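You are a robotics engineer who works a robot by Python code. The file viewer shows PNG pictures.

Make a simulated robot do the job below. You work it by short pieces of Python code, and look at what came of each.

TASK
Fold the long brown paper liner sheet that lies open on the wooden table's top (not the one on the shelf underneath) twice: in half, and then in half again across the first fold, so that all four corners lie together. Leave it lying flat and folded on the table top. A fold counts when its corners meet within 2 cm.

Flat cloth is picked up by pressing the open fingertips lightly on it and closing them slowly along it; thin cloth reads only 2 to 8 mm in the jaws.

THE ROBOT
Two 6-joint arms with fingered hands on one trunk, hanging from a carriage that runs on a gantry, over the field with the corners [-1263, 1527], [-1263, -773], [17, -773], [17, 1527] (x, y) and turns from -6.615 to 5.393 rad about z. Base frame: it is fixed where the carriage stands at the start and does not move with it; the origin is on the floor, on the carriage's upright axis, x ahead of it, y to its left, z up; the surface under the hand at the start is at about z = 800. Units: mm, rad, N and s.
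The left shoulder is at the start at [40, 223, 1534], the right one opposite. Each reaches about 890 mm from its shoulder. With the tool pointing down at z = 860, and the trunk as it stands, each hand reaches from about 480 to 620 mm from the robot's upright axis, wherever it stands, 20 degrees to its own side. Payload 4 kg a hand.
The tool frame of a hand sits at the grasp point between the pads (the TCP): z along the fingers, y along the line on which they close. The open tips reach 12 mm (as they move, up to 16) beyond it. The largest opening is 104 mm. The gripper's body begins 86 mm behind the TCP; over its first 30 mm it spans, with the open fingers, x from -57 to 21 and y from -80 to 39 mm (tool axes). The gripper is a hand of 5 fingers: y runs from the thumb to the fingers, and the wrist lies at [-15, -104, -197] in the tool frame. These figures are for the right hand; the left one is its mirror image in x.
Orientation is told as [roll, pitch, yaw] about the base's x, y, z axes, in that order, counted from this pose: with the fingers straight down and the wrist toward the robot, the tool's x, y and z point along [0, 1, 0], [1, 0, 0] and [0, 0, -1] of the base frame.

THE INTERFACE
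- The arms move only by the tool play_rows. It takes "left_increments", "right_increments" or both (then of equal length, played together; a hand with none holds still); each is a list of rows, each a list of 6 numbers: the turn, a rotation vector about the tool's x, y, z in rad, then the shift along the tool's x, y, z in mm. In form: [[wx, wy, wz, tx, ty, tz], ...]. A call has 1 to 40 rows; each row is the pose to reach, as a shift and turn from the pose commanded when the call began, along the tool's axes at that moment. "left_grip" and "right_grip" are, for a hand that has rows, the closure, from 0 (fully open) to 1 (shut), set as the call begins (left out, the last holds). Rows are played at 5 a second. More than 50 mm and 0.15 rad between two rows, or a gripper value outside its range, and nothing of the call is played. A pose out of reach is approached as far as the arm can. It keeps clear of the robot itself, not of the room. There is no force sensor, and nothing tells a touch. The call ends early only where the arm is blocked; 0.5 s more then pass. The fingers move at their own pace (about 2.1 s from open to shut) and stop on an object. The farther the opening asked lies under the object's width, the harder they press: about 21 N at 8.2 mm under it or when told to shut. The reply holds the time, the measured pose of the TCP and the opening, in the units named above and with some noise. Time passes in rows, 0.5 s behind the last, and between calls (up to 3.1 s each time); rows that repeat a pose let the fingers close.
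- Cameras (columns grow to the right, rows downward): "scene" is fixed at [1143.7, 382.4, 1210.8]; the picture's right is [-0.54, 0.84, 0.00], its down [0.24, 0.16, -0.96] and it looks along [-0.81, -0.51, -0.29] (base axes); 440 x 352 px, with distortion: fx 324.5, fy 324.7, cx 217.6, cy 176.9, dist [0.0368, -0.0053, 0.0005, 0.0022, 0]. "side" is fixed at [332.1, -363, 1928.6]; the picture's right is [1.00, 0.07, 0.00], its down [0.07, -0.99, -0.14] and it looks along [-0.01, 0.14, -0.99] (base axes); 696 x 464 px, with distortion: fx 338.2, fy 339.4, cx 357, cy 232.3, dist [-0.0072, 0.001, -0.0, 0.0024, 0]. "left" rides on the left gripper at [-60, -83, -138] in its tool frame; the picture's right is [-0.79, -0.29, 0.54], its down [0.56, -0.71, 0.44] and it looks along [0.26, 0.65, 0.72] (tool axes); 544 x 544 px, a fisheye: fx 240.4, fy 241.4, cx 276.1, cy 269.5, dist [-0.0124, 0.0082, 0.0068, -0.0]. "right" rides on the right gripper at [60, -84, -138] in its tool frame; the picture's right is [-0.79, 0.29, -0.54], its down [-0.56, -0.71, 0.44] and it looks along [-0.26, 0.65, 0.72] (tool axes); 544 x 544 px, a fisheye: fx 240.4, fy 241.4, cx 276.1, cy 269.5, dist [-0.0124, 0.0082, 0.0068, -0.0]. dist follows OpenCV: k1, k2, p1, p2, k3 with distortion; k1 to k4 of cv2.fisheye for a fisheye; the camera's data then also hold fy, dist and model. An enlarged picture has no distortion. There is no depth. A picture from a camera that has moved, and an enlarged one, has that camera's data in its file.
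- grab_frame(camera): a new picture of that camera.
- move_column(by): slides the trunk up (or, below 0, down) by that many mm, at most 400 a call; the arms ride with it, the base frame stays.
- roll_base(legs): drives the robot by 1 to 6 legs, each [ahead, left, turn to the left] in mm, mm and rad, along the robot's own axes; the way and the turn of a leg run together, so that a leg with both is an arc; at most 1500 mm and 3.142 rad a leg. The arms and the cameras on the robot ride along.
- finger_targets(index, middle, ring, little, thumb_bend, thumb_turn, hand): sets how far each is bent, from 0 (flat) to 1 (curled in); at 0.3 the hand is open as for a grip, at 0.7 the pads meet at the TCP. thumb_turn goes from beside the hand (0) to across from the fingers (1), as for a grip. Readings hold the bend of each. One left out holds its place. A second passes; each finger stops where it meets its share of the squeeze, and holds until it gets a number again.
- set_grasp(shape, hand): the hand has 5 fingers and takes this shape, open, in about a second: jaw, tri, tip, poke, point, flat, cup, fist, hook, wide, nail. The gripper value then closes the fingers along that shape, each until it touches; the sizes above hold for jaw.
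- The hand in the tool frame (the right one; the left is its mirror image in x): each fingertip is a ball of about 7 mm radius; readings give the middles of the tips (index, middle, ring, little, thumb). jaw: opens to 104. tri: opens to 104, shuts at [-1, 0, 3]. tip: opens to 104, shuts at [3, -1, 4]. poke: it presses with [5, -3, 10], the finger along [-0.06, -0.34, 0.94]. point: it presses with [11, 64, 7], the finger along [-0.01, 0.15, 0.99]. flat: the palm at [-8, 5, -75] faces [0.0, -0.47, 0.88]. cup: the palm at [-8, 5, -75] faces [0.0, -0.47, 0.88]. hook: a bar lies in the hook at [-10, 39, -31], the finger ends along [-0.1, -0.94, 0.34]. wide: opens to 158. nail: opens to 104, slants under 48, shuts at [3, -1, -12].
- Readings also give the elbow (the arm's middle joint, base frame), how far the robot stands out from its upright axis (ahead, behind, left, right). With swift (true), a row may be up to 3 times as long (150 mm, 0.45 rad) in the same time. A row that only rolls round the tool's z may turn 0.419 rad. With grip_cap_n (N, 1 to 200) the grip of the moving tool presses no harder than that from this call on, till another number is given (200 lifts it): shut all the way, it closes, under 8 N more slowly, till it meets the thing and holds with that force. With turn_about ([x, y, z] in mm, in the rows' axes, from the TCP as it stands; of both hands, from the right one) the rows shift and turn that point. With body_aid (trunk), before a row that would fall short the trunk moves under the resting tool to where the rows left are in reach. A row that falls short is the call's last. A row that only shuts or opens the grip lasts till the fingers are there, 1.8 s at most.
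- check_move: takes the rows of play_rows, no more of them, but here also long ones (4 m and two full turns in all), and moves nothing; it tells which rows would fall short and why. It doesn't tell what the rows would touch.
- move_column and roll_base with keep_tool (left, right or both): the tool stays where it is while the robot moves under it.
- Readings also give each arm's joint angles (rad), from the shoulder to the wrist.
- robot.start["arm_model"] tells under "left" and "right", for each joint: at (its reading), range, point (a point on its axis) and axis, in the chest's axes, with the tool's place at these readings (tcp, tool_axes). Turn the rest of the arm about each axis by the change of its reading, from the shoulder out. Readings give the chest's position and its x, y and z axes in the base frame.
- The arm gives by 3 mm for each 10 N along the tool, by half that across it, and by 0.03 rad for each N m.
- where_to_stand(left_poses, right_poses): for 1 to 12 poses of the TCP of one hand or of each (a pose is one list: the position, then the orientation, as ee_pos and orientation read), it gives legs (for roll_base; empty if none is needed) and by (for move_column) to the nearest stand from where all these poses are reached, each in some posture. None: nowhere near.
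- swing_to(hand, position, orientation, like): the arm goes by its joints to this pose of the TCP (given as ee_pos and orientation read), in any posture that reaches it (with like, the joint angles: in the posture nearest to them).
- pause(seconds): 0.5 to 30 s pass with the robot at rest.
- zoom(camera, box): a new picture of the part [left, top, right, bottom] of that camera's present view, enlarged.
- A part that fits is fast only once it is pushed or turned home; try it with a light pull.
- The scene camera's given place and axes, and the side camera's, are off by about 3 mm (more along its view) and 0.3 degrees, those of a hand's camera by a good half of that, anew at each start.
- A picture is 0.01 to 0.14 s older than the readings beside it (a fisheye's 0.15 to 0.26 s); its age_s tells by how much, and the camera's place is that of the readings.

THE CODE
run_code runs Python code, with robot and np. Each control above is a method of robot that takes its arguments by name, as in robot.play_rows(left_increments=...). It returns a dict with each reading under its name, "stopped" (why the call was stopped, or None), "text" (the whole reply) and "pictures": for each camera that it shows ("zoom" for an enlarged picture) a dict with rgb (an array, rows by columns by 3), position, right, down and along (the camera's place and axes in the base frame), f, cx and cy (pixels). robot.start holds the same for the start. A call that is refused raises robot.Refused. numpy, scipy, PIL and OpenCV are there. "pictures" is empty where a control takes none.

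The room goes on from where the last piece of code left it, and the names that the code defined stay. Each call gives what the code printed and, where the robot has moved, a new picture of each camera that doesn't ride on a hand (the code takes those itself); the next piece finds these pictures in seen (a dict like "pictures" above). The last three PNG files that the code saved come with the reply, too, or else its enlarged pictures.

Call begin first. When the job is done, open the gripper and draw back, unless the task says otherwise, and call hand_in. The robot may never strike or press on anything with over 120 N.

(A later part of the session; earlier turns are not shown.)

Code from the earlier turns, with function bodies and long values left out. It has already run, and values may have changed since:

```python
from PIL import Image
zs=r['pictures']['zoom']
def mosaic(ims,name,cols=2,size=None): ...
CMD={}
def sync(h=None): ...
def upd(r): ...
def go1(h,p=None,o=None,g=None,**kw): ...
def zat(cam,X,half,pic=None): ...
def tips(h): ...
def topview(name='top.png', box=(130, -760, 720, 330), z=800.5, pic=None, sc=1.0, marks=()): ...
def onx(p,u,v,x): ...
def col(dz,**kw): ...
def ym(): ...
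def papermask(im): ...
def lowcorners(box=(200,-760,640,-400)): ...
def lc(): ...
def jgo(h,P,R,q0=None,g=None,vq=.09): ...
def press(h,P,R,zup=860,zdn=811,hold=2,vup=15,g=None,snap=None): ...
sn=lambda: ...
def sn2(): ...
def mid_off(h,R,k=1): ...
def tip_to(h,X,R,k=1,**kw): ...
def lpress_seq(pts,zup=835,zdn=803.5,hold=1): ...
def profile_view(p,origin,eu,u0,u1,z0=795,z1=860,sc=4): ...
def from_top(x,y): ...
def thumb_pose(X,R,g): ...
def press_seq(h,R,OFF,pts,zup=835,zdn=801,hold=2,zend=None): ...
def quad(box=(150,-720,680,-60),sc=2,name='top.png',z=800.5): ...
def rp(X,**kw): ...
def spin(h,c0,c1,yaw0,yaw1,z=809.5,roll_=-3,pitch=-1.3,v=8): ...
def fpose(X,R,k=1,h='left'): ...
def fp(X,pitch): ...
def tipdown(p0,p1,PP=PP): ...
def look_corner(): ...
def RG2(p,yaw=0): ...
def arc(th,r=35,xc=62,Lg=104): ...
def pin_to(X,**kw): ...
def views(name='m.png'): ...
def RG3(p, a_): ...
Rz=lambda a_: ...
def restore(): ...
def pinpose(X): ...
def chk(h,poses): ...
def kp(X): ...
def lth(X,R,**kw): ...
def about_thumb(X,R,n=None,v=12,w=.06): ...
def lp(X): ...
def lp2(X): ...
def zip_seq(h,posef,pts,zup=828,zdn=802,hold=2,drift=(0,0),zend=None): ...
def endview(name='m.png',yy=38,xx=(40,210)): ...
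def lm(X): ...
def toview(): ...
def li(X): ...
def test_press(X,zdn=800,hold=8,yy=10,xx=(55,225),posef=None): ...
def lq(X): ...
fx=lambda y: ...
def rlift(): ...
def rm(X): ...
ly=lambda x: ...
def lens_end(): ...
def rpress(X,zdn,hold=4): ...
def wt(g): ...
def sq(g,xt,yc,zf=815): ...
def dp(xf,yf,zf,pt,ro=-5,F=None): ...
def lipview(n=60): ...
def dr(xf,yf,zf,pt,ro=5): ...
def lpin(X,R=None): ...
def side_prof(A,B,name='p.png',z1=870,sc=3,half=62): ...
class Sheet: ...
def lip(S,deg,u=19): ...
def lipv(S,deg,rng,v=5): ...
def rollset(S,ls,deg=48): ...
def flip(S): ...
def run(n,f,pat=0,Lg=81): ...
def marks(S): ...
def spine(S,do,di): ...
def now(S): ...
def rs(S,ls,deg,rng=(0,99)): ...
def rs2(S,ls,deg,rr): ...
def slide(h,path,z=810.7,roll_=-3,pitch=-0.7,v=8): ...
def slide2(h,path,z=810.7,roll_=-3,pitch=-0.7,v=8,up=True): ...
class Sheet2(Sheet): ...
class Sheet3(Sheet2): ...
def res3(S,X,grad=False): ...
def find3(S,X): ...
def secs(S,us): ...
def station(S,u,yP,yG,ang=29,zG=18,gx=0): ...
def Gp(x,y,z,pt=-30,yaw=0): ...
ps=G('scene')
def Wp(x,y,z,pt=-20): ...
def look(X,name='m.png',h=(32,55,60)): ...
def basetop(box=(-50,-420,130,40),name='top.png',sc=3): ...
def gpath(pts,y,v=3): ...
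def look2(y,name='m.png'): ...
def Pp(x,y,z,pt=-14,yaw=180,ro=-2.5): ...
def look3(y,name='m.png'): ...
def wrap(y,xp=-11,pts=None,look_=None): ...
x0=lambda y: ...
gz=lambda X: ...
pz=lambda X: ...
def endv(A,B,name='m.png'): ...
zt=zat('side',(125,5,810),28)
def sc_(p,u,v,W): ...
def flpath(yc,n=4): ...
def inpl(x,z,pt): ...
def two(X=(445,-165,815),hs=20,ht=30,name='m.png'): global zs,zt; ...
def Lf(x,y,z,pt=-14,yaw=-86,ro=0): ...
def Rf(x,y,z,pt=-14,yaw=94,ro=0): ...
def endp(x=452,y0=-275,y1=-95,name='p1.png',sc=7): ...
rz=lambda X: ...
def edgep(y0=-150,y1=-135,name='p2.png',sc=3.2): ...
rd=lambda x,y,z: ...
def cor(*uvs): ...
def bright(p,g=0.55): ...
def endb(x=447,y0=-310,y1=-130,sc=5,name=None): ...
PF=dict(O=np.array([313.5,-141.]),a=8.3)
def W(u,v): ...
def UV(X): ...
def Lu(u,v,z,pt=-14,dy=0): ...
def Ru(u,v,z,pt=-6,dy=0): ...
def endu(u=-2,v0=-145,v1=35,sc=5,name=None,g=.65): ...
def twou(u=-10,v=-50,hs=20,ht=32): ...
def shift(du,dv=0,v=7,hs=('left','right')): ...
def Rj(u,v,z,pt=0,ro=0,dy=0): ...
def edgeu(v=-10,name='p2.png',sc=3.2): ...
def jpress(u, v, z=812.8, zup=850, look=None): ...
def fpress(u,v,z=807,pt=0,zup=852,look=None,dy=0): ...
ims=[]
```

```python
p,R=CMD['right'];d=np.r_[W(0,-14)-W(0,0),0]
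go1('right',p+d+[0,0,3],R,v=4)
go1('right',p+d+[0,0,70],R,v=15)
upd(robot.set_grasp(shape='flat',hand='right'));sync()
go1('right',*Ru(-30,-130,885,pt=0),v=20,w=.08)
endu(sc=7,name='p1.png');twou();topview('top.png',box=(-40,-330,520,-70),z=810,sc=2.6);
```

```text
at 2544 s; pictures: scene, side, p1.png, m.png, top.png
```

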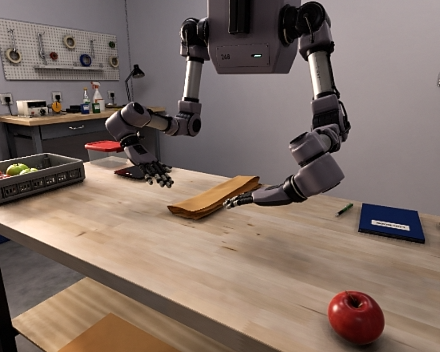

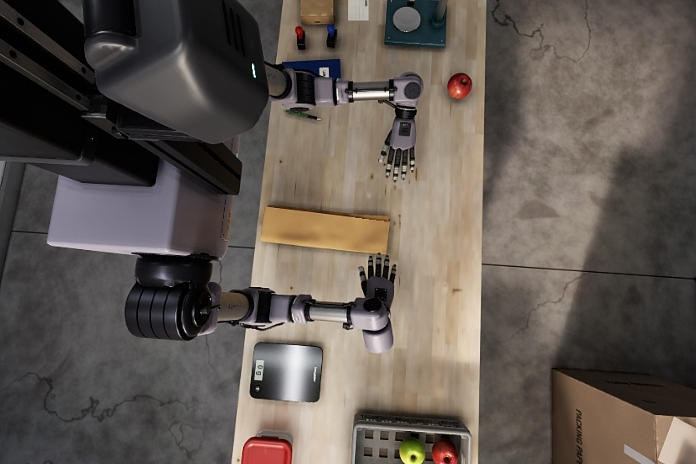

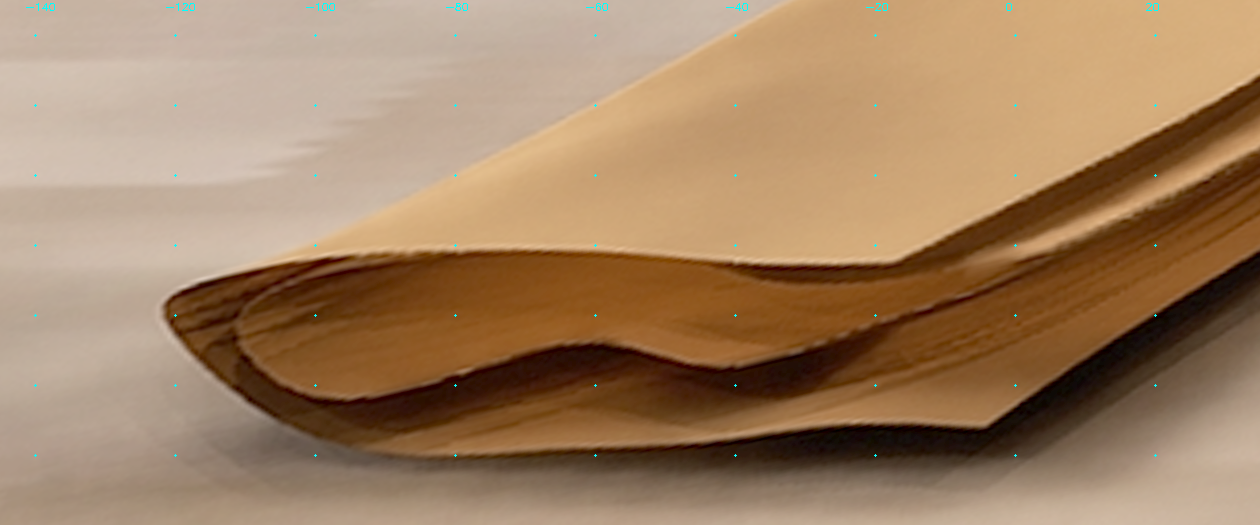

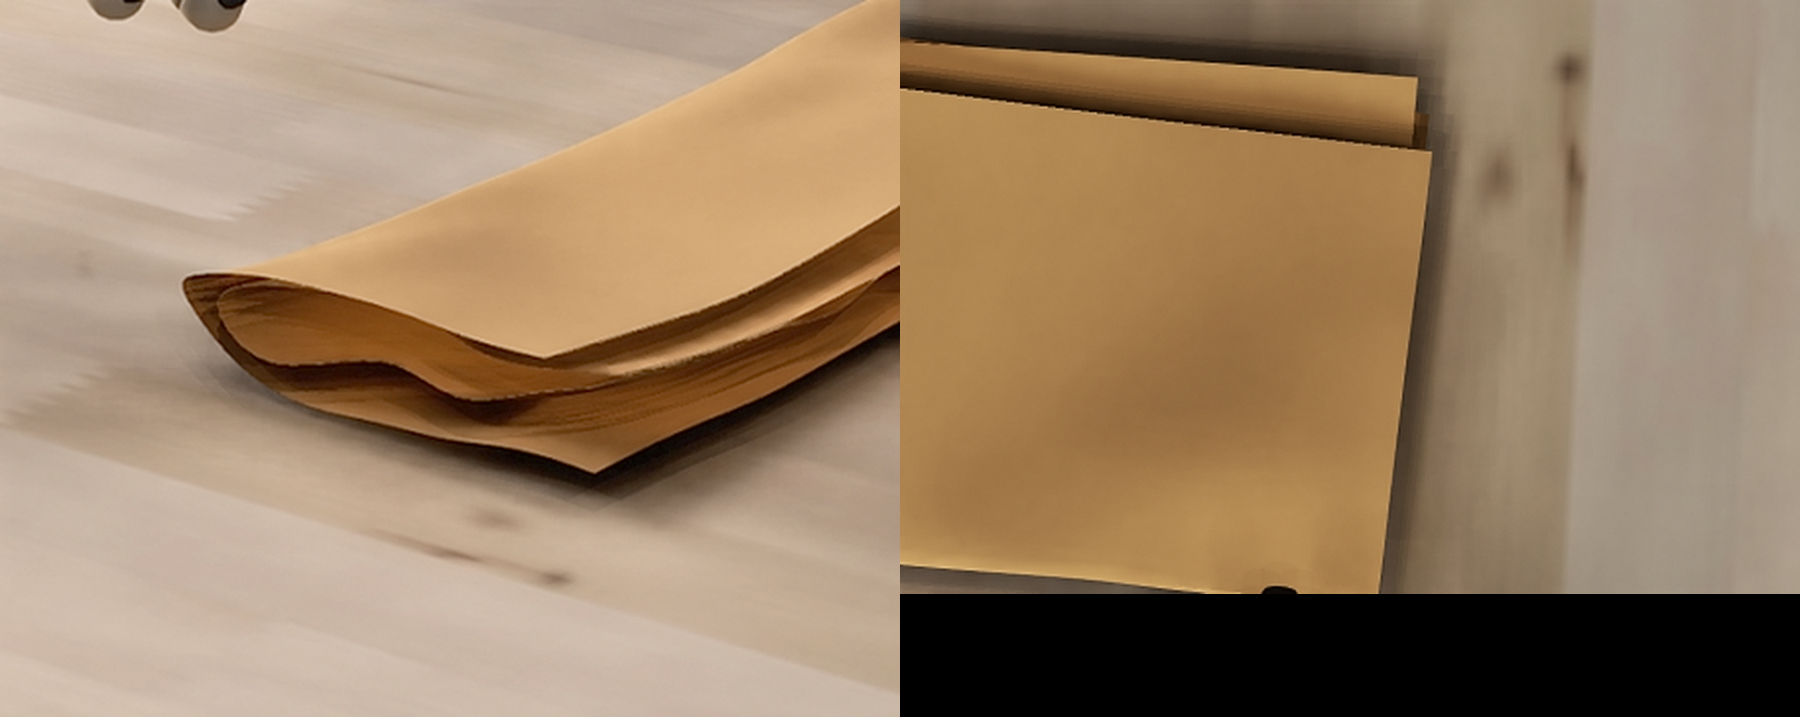

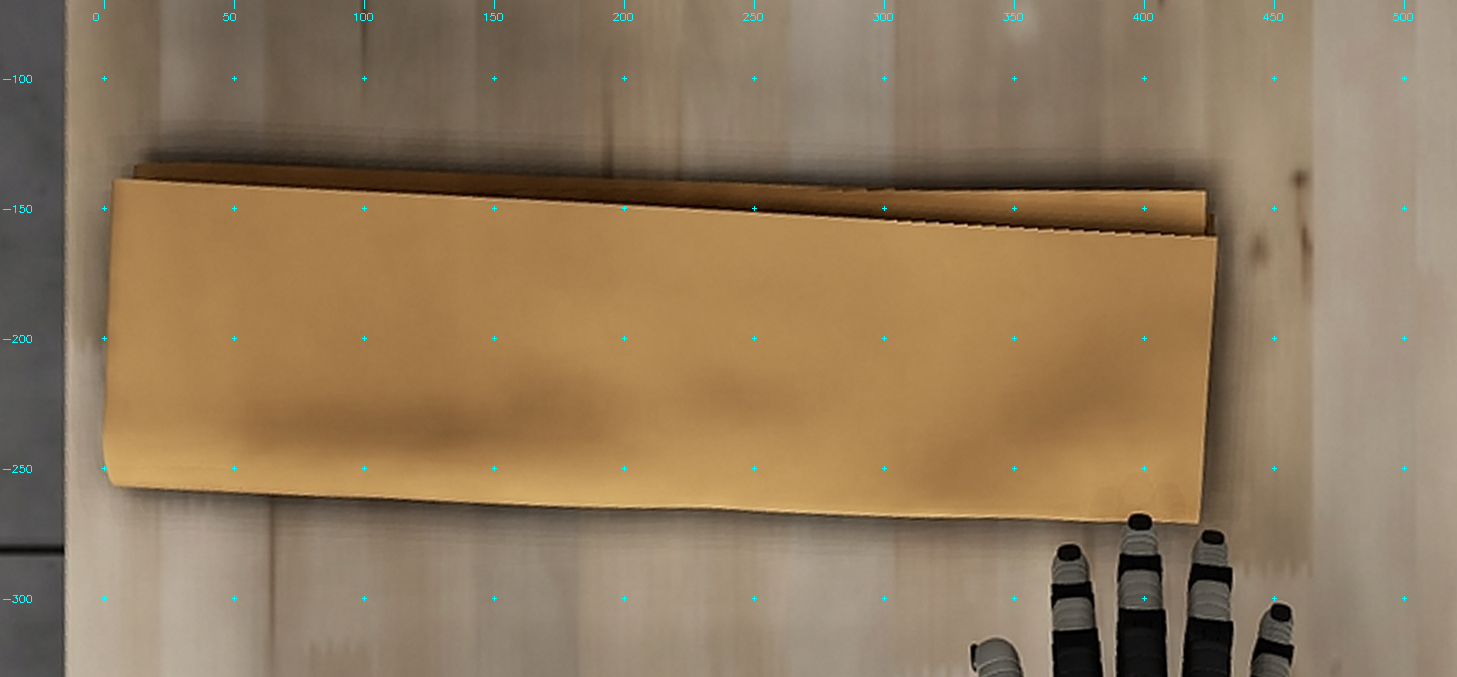

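```python
o=cor(((595,473),(1427,114)),((546,358),(1432,152)),((609,375),(1417,77)))
PF['O']=o[0][:2].copy();PF['a']=-3.
im=fpress(-30,-70,z=807,pt=0,look=lambda:endu(sc=5))
go1('right',*Ru(-30,-130,885,pt=0),v=20,w=.08)
Image.fromarray(np.vstack([im,endu(sc=5)])).save('p1.png');twou()
```

```text
[ 426.3 -151.   807. ] [0.7 0.7]
[ 425.8 -164.1  830.2] [1. 1.]
[ 422.5 -147.7  829.1] [0.8 0.8]
[[ 0.  26.7 22.7]
 [26.7  0.  16.7]
 [22.7 16.7  0. ]]
[[-53.7, -84.2, 812.2], [-27.6, -71.6, 806.5], [-2.9, -80.9, 814.6]]
at 2553 s; pictures: scene, side, p1.png, m.png
```

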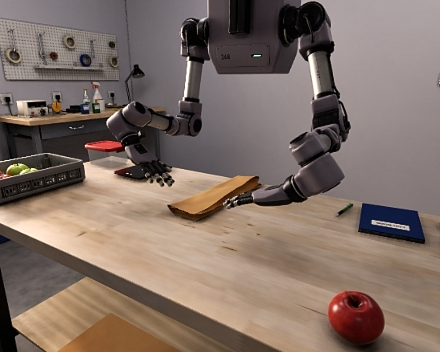

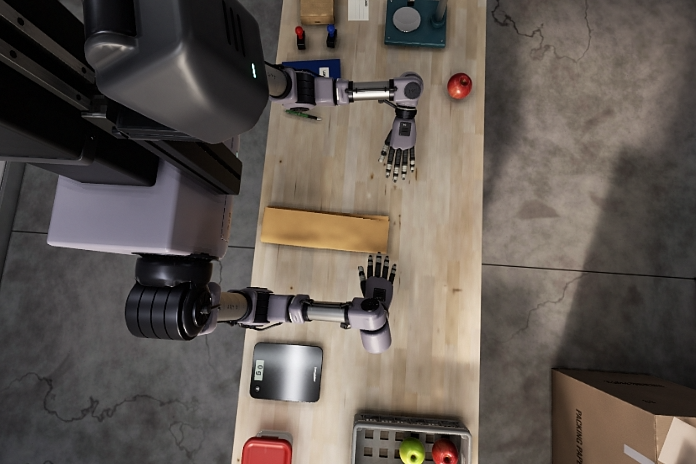

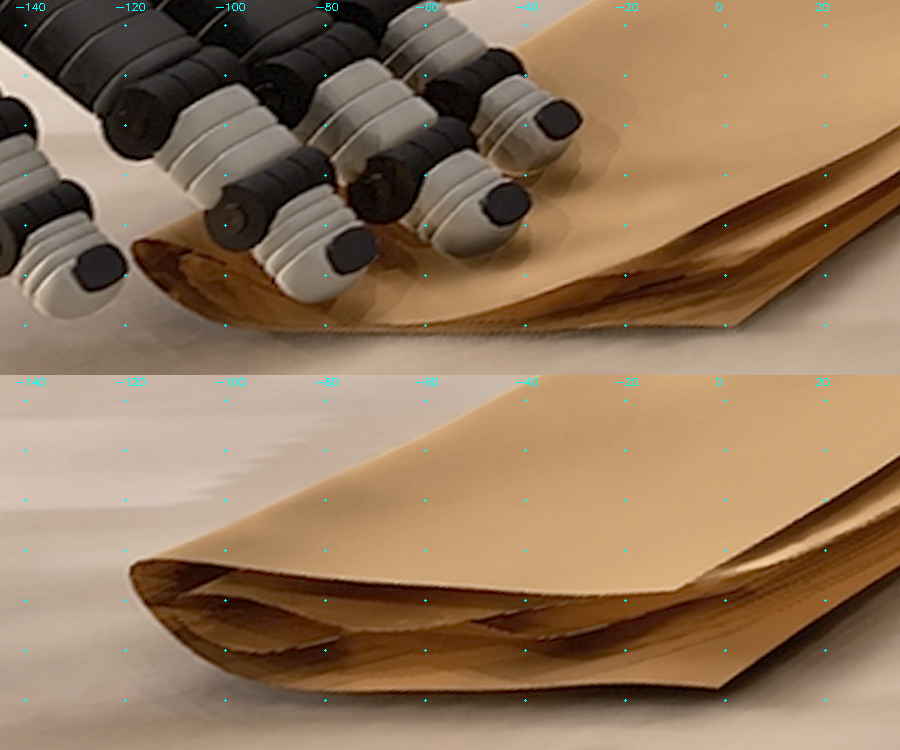

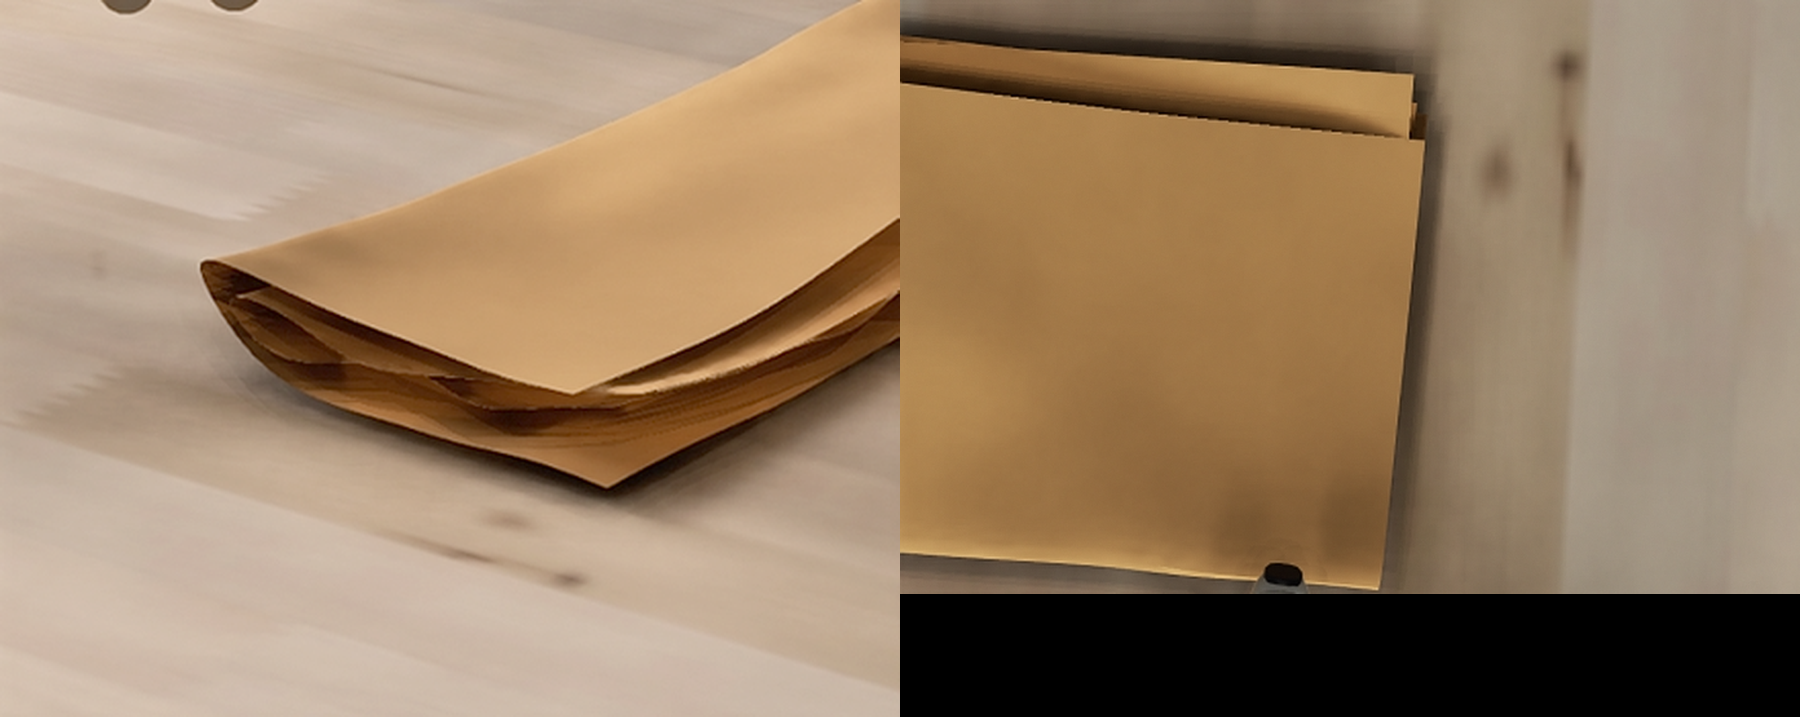

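```python
def close(u=-3,v=-2,z=815,hs=7,ht=9):
    global zs,zt
    c=W(u,v);two((c[0],c[1],z),hs=hs,ht=ht);mosaic([bright(zs,.7),bright(zt,.8)],'m.png',2,900)
close()
```

```text
at 2553 s; pictures: m.png
```

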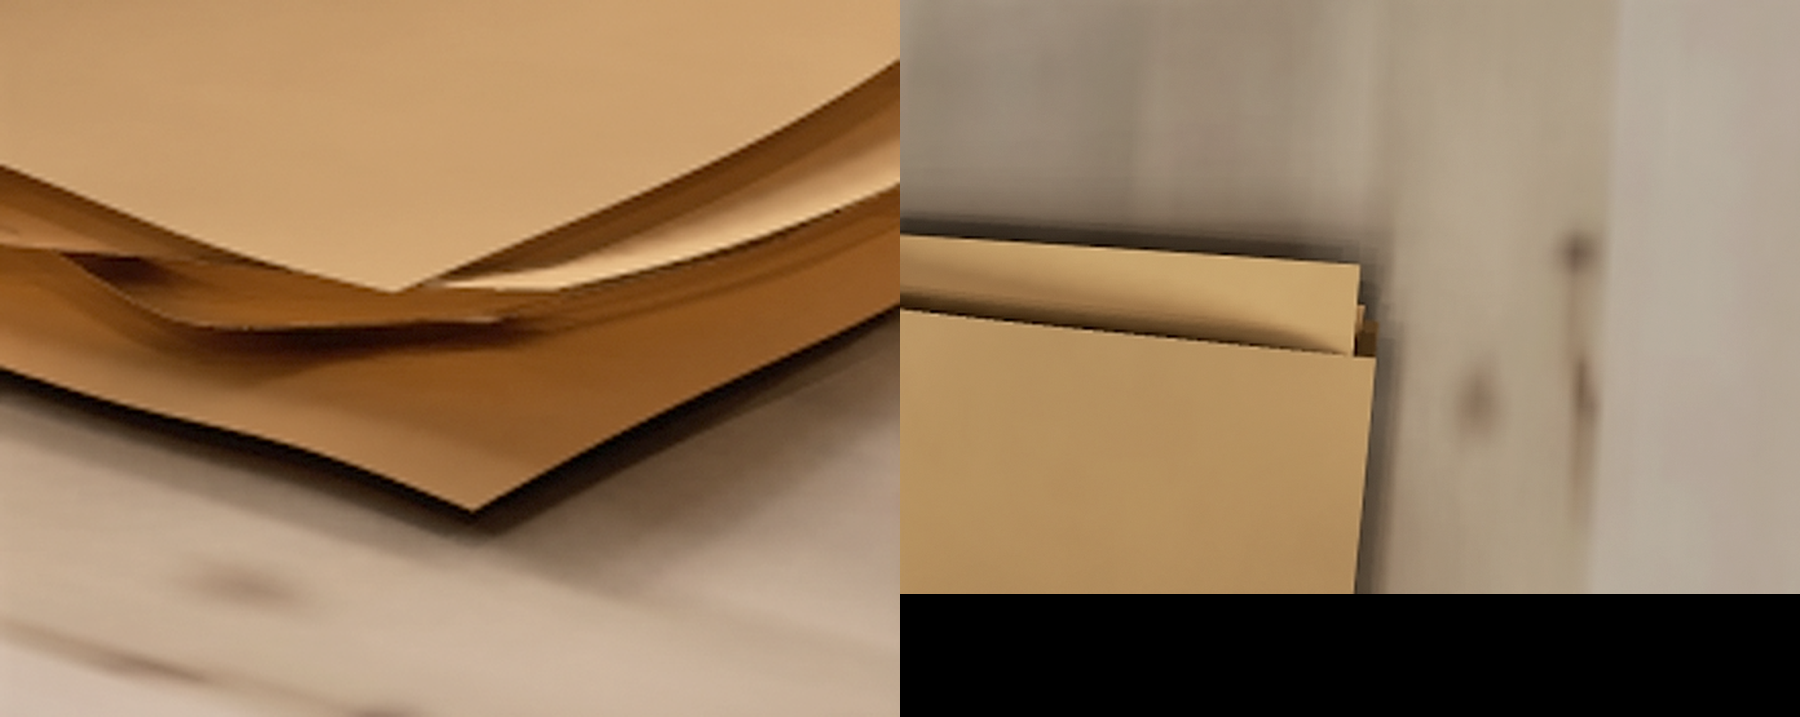

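```python
o=cor(((394,293),(1375,358)),((558,291),(1359,265)),((505,321),(1365,305)),((472,511),(1379,322)))
print(UV(o))
endu(sc=7,name='p1.png');edgeu(v=-5);
```

```text
[ 424.9 -161.1  822.2] [0.8 0.8]
[ 421.  -145.6  824.5] [1. 1.]
[ 422.4 -151.2  820.7] [1.5 1.5]
[ 426.8 -151.3  803.5] [0.8 0.8]
[[ 0.  16.1 10.3 21.1]
 [16.1  0.   7.  22.5]
 [10.3  7.   0.  17.7]
 [21.1 22.5 17.7  0. ]]
[[ -0.8 -10.1 822.2]
 [ -5.5   5.1 824.5]
 [ -3.8  -0.5 820.7]
 [  0.5  -0.3 803.5]]
at 2553 s; pictures: p1.png, p2.png
```

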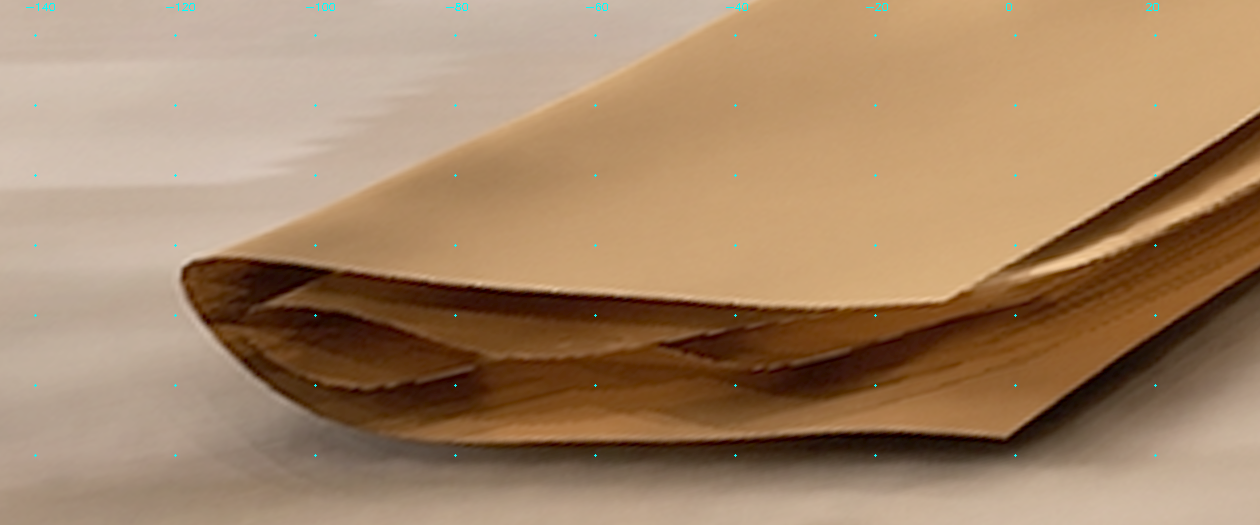

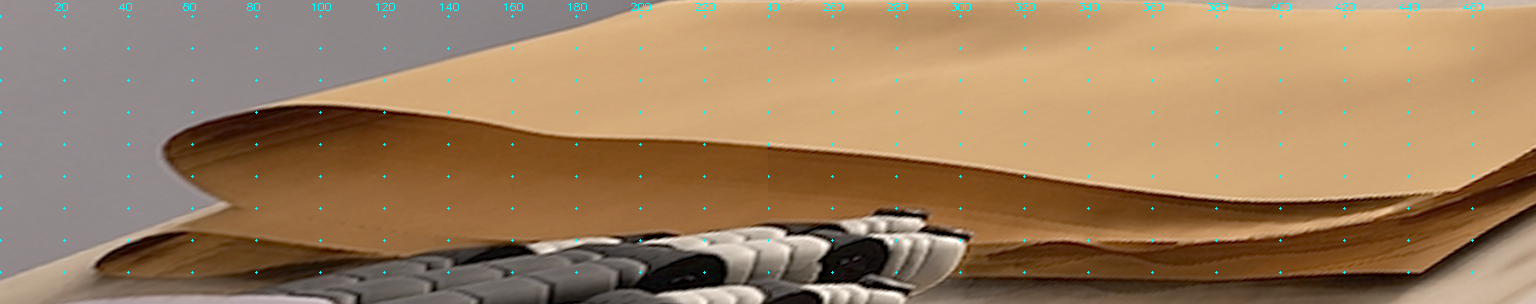

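```python
go1('left',*Lu(-60,200,930),v=30)
c=W(-370,-30);two((c[0],c[1],825),hs=17,ht=32);mosaic([bright(zs,.7),zt],'m.png',2,900)
edgeu(v=-8);
```

```text
at 2555 s; pictures: scene, side, m.png, p2.png
```

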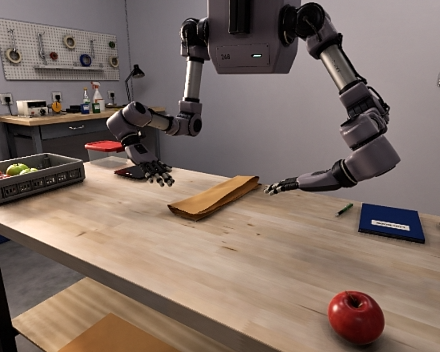

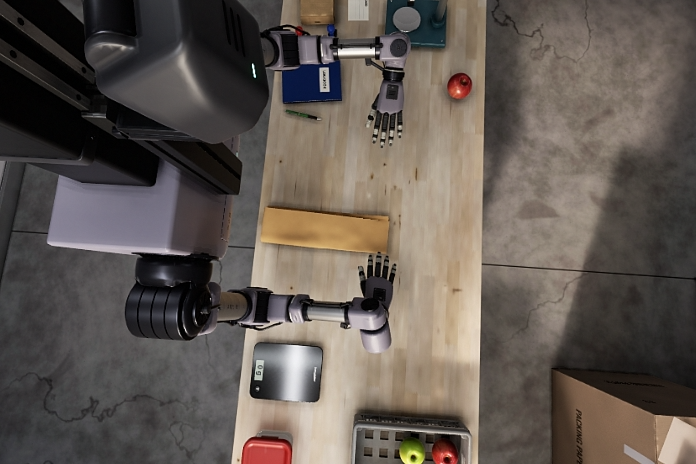

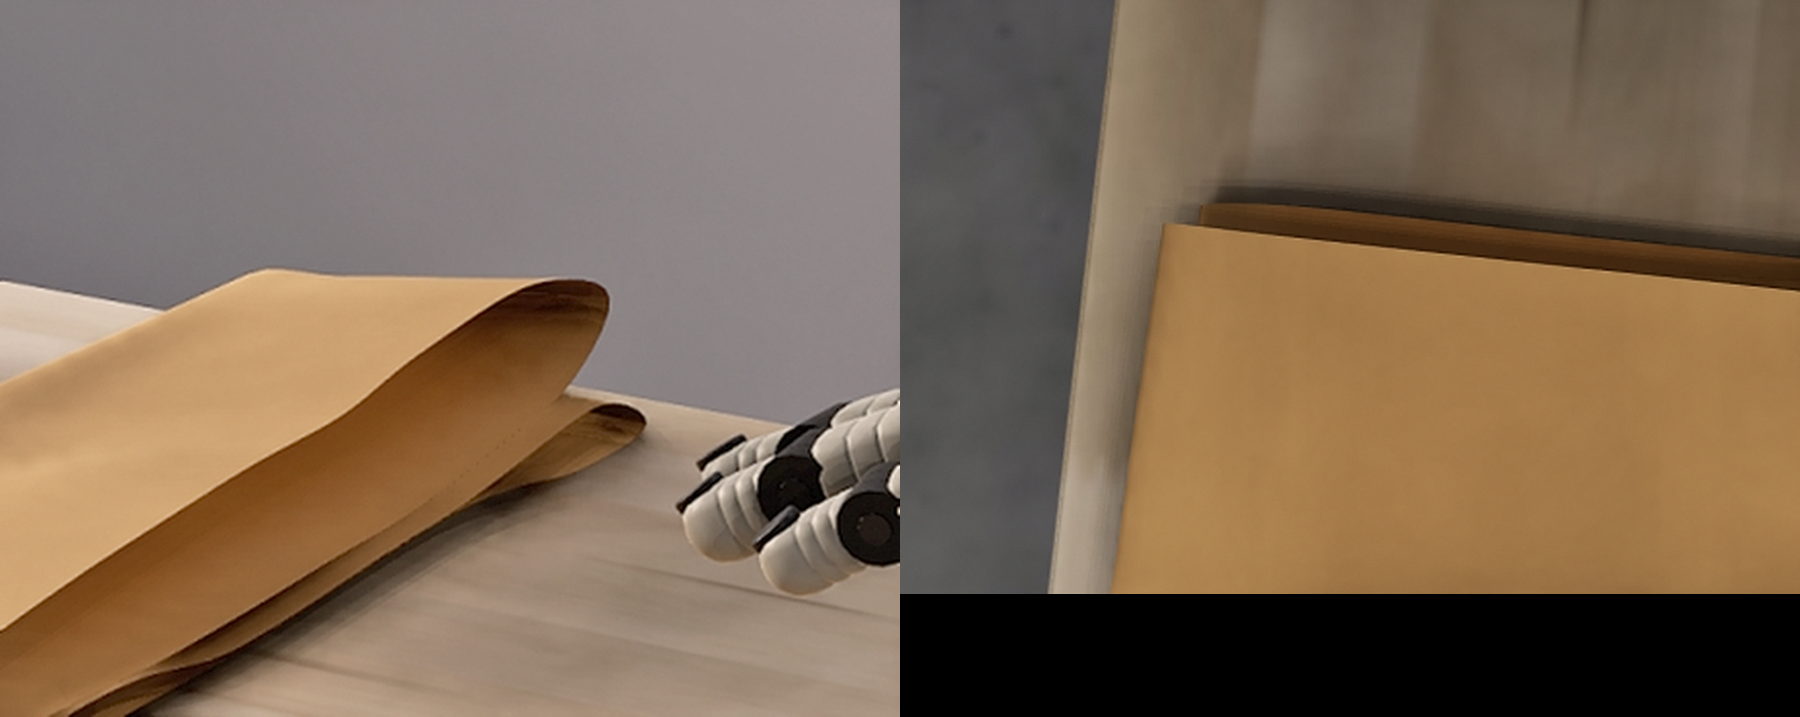

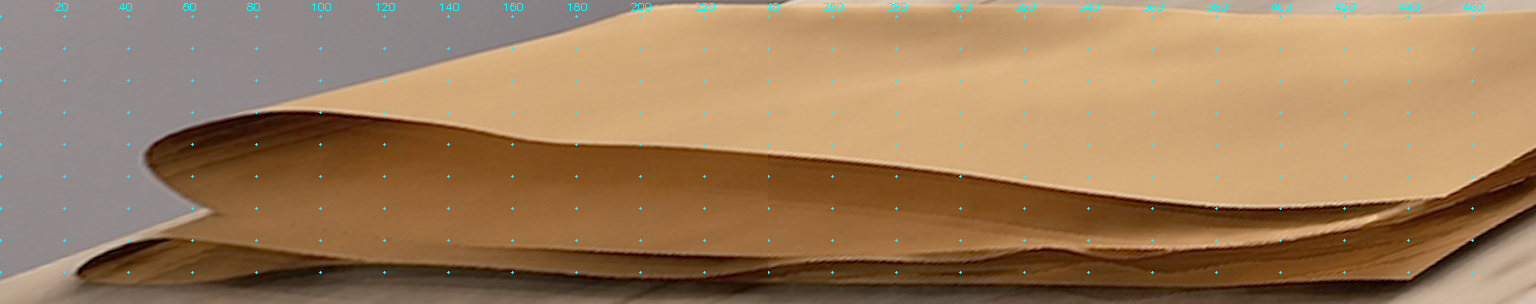

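```python
print(chk('left',[Lu(-340,20,880),Lu(-340,-60,860),Lu(-340,-60,812)])[:300])
print(chk('right',[Ru(-340,-130,880,pt=0),Ru(-340,-70,860,pt=0),Ru(-340,-70,808,pt=0)])[:300])
def planeprof(v0,v1,name='p2.png',sc=3.2):
    # profile in the vertical plane through (u=-420,v0) and (u=0,v1)
    A=W(-420,v0);B=W(0,v1);e=(B-A)/np.linalg.norm(B-A);o=A-30*e;eu=np.r_[e,0]
    pa=zat('scene',(*W(-320,v0),830),36,ps);pb=zat('scene',(*W(-100,v1),825),44,ps)
    im=np.hstack([profile_view(pa,(*o,0),eu,0,240,790,885,sc),profile_view(pb,(*o,0),eu,240,480,790,885,sc)]);im=(255*(im/255.)**.65).astype(np.uint8)
    if name: Image.fromarray(im).save(name)
    return im
planeprof(-15.6,-10);
```

```text
every row is in reach
left fingertips at the last pose, as now bent (base frame): [[59.0, -181.0, 812.0], [83.0, -195.0, 810.0], [108.0, -187.0, 812.0], [134.0, -163.0, 818.0], [36.0, -136.0, 824.0]]
right hand would fall short: row 2, 3 (row 2: the arm would meet the robot's body; short by 39.0 mm and 0.0 rad; another posture of the arm reaches the last pose; with body_aid the robot looks for a place from which the rows are in reach)
right fingertips at the last pose, as now bent (base frame):
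at 2555 s; pictures: scene, side, p2.png
```

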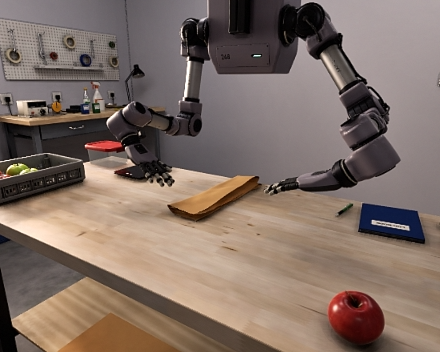

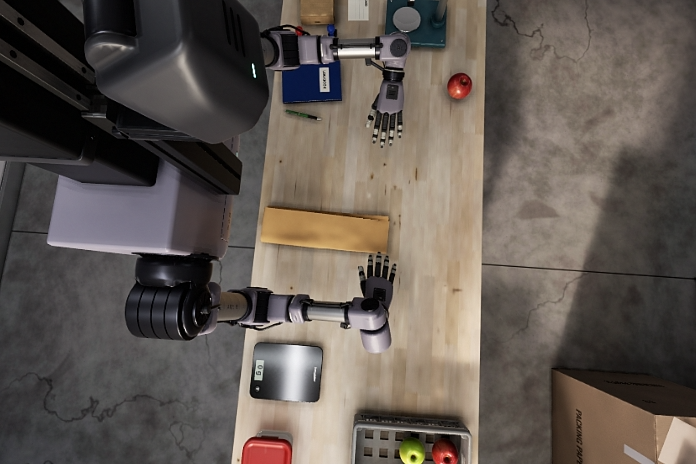

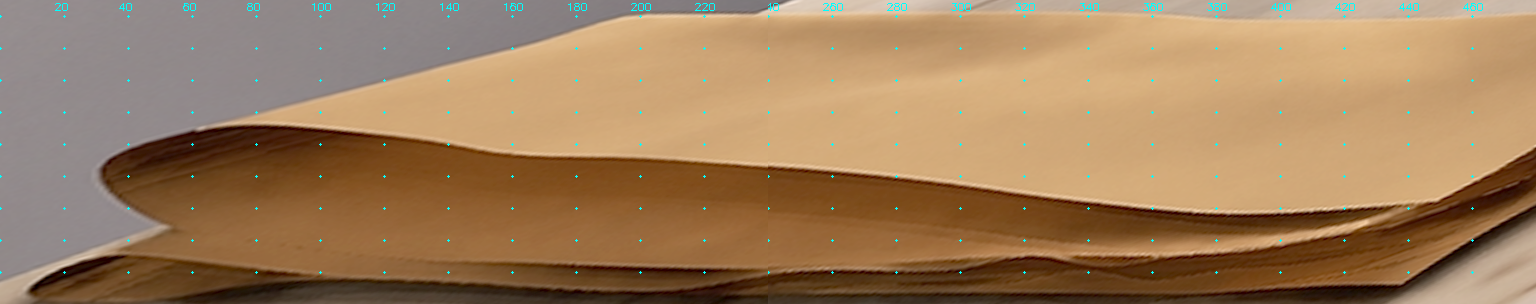

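```python
go1('right',*Ru(-30,-70,860,pt=0),v=20,w=.08)
go1('right',*Ru(-30,-70,828,pt=0),v=8)
go1('right',*Ru(-30,-70,807,pt=0),v=3)
go1('left',*Lu(-330,20,890),v=35)
go1('left',*Lu(-330,-62,865,pt=-8),v=20)
go1('left',*Lu(-330,-62,835,pt=-8),v=8)
go1('left',*Lu(-330,-62,810,pt=-8),v=4)
a=planeprof(-15.6,-10,name=None);b=endu(sc=5)
go1('left',*Lu(-330,-62,835,pt=-8),v=4)
go1('left',*Lu(-330,-62,875,pt=-8),v=10)
go1('left',*Lu(-240,60,930,pt=-8),v=30)
Image.fromarray(np.vstack([a,planeprof(-15.6,-10,name=None)])).save('p2.png')
Image.fromarray(np.vstack([b,endu(sc=5)])).save('p1.png')
```

```text
at 2571 s; pictures: scene, side, p2.png, p1.png
```

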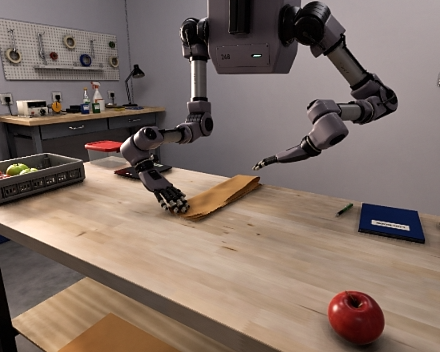

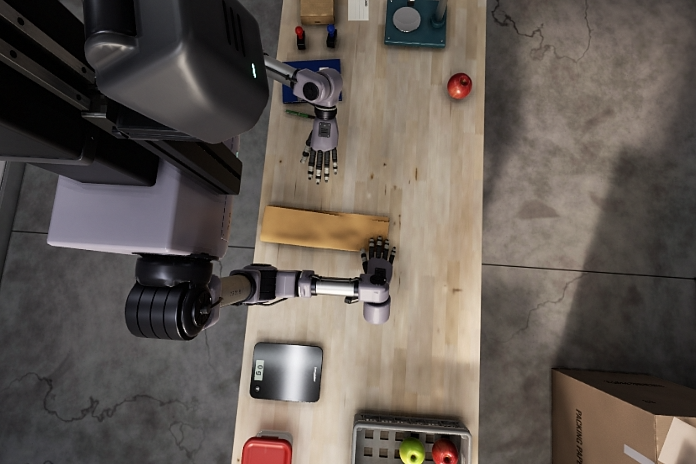

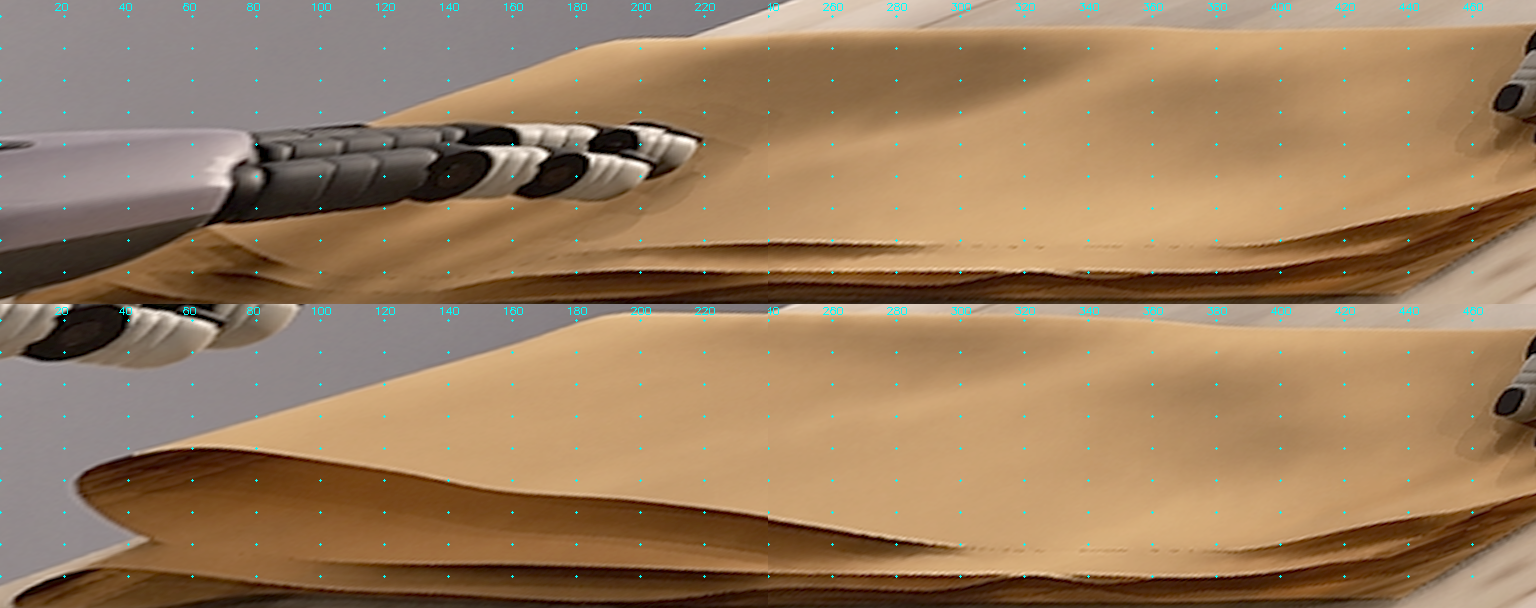

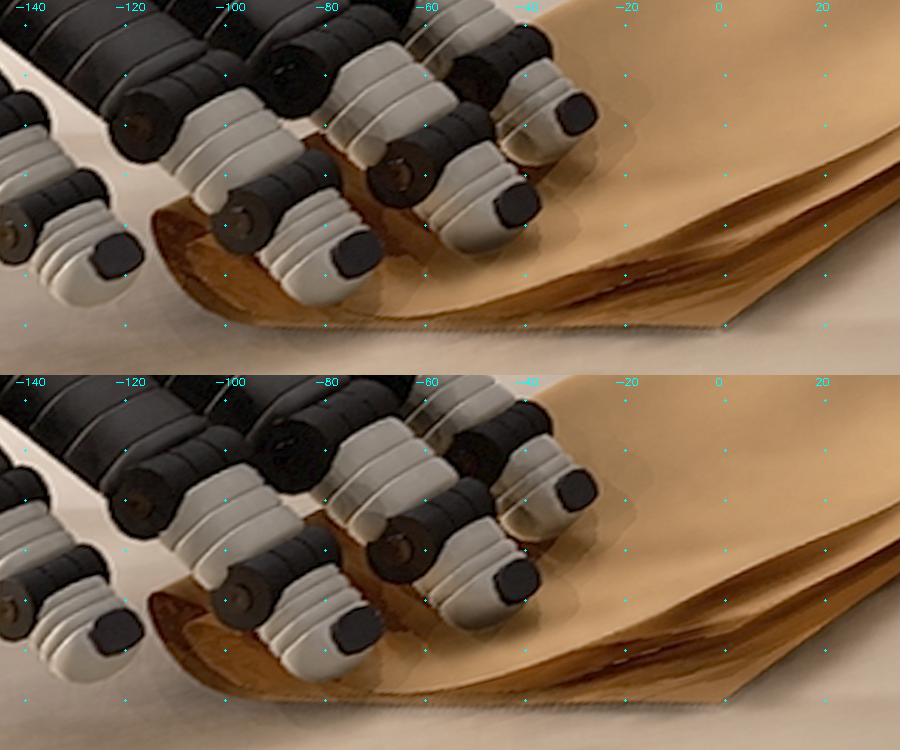

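```python
def lpress(u,v,z=806,pt=-4,zup=868):
    go1('left',*Lu(u,v,zup,pt=pt),v=25)
    go1('left',*Lu(u,v,834,pt=pt),v=9)
    go1('left',*Lu(u,v,z,pt=pt),v=4)
    print(UV(tips('left'))[:3].tolist())
    go1('left',*Lu(u,v,834,pt=pt),v=5)
    go1('left',*Lu(u,v,zup,pt=pt),v=10)
ims=[]
for u_,v_ in [(-150,-72),(-240,-74),(-345,-78)]:
    lpress(u_,v_)
    go1('left',*Lu(u_,v_+60,925,pt=-4),v=30)
    ims.append(planeprof(-13,-10,name=None))
Image.fromarray(np.vstack(ims)).save('p2.png')
```

```text
Traceback (most recent call last):
  File "code327", line 2, in lpress
    go1('left',*Lu(u,v,zup,pt=pt),v=25)
    ~~~^^^^^^^^^^^^^^^^^^^^^^^^^^^^^^^^
  File "code5", line 49, in go1
    if h=='left': return go(L=pose(h,p,o),lg=g,**kw)
                         ~~^^^^^^^^^^^^^^^^^^^^^^^^^
  File "code5", line 47, in go
    return play(interp(CMD['left'],L,n) if L is not None else None,interp(CMD['right'],Rt,n) if Rt is not None else None,lg,rg,**kw)
  File "code21", line 17, in play
    if 'fall short' in t and 'would fall short' in t: raise RuntimeError(t[:500])
                                                      ^^^^^^^^^^^^^^^^^^^^^^^^^^^
RuntimeError: left hand would fall short: row 7 (row 7: the arm would meet the robot's body; short by 15.0 mm and 0.0 rad; another posture of the arm reaches the last pose; with body_aid the robot looks for a place from which the rows are in reach)
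left fingertips at the last pose, as now bent (base frame): [[247.0, -201.0, 869.0], [272.0, -213.0, 864.0], [297.0, -206.0, 868.0], [323.0, -184.0, 879.0], [225.0, -157.0, 888.0]]
at 2571 s; pictures: scene, side
```

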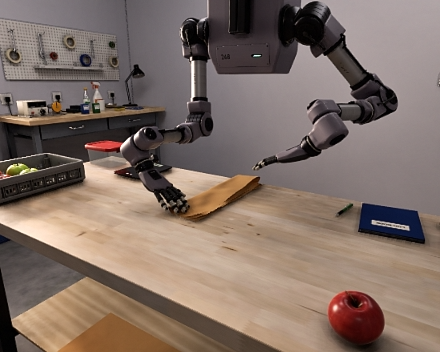

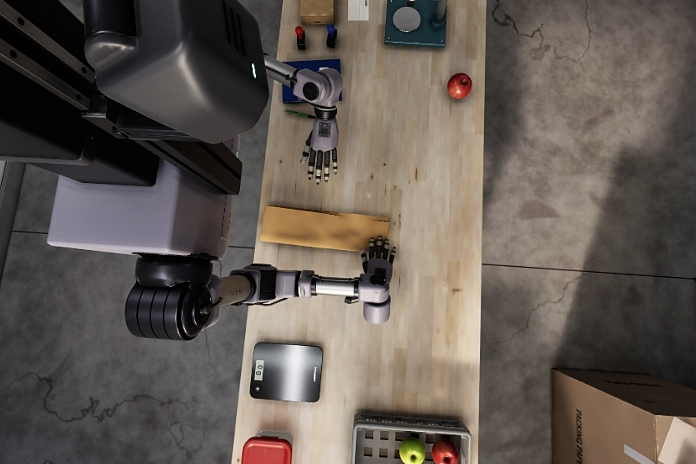

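```python
for pt in (-8,-11,-14):
    for u_,v_ in [(-170,-72),(-250,-74),(-345,-78)]:
        t=chk('left',[Lu(u_,v_,868,pt=pt),Lu(u_,v_,806,pt=pt)])
        print(pt,u_,t[:110].replace('\n',' '))
```

```text
-8 -170 every row is in reach left fingertips at the last pose, as now bent (base frame): [[228.0, -200.0, 806.0], [25
-8 -250 left hand would fall short: row 1, 2 (row 1: the arm would meet the robot's body; short by 11.0 mm and 0.0 rad
-8 -345 left hand would fall short: row 1, 2 (row 1: the arm would meet the robot's body; short by 23.0 mm and 0.0 rad
-11 -170 every row is in reach left fingertips at the last pose, as now bent (base frame): [[228.0, -199.0, 806.0], [25
-11 -250 every row is in reach left fingertips at the last pose, as now bent (base frame): [[148.0, -198.0, 806.0], [17
-11 -345 left hand would fall short: row 1 (row 1: the arm would meet the robot's body; short by 6.0 mm and 0.0 rad; an
-14 -170 every row is in reach left fingertips at the last pose, as now bent (base frame): [[228.0, -199.0, 805.0], [25
-14 -250 every row is in reach left fingertips at the last pose, as now bent (base frame): [[148.0, -197.0, 805.0], [17
-14 -345 every row is in reach left fingertips at the last pose, as now bent (base frame): [[53.0, -197.0, 805.0], [77.
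at 2571 s; pictures: scene, side
```

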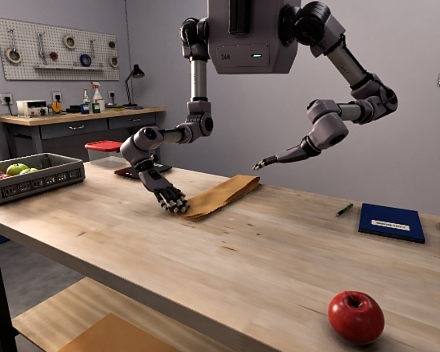

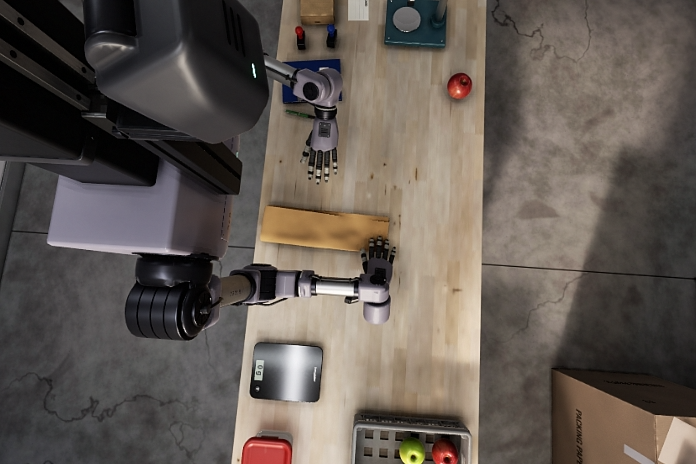

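```python
ims=[]
for u_,v_ in [(-170,-72),(-255,-74),(-345,-78)]:
    lpress(u_,v_,pt=-14)
    go1('left',*Lu(u_,v_+70,935,pt=-14),v=30)
    ims.append(planeprof(-13,-10,name=None))
Image.fromarray(np.vstack(ims)).save('p2.png')
```

```text
[[-194.3, -59.8, 808.7], [-169.8, -71.8, 809.2], [-144.1, -61.9, 809.3]]
[[-280.1, -60.4, 807.3], [-255.5, -71.6, 807.3], [-230.0, -62.0, 807.1]]
[[-370.4, -63.9, 808.7], [-345.0, -76.3, 807.6], [-320.3, -66.2, 806.7]]
at 2598 s; pictures: scene, side, p2.png
```

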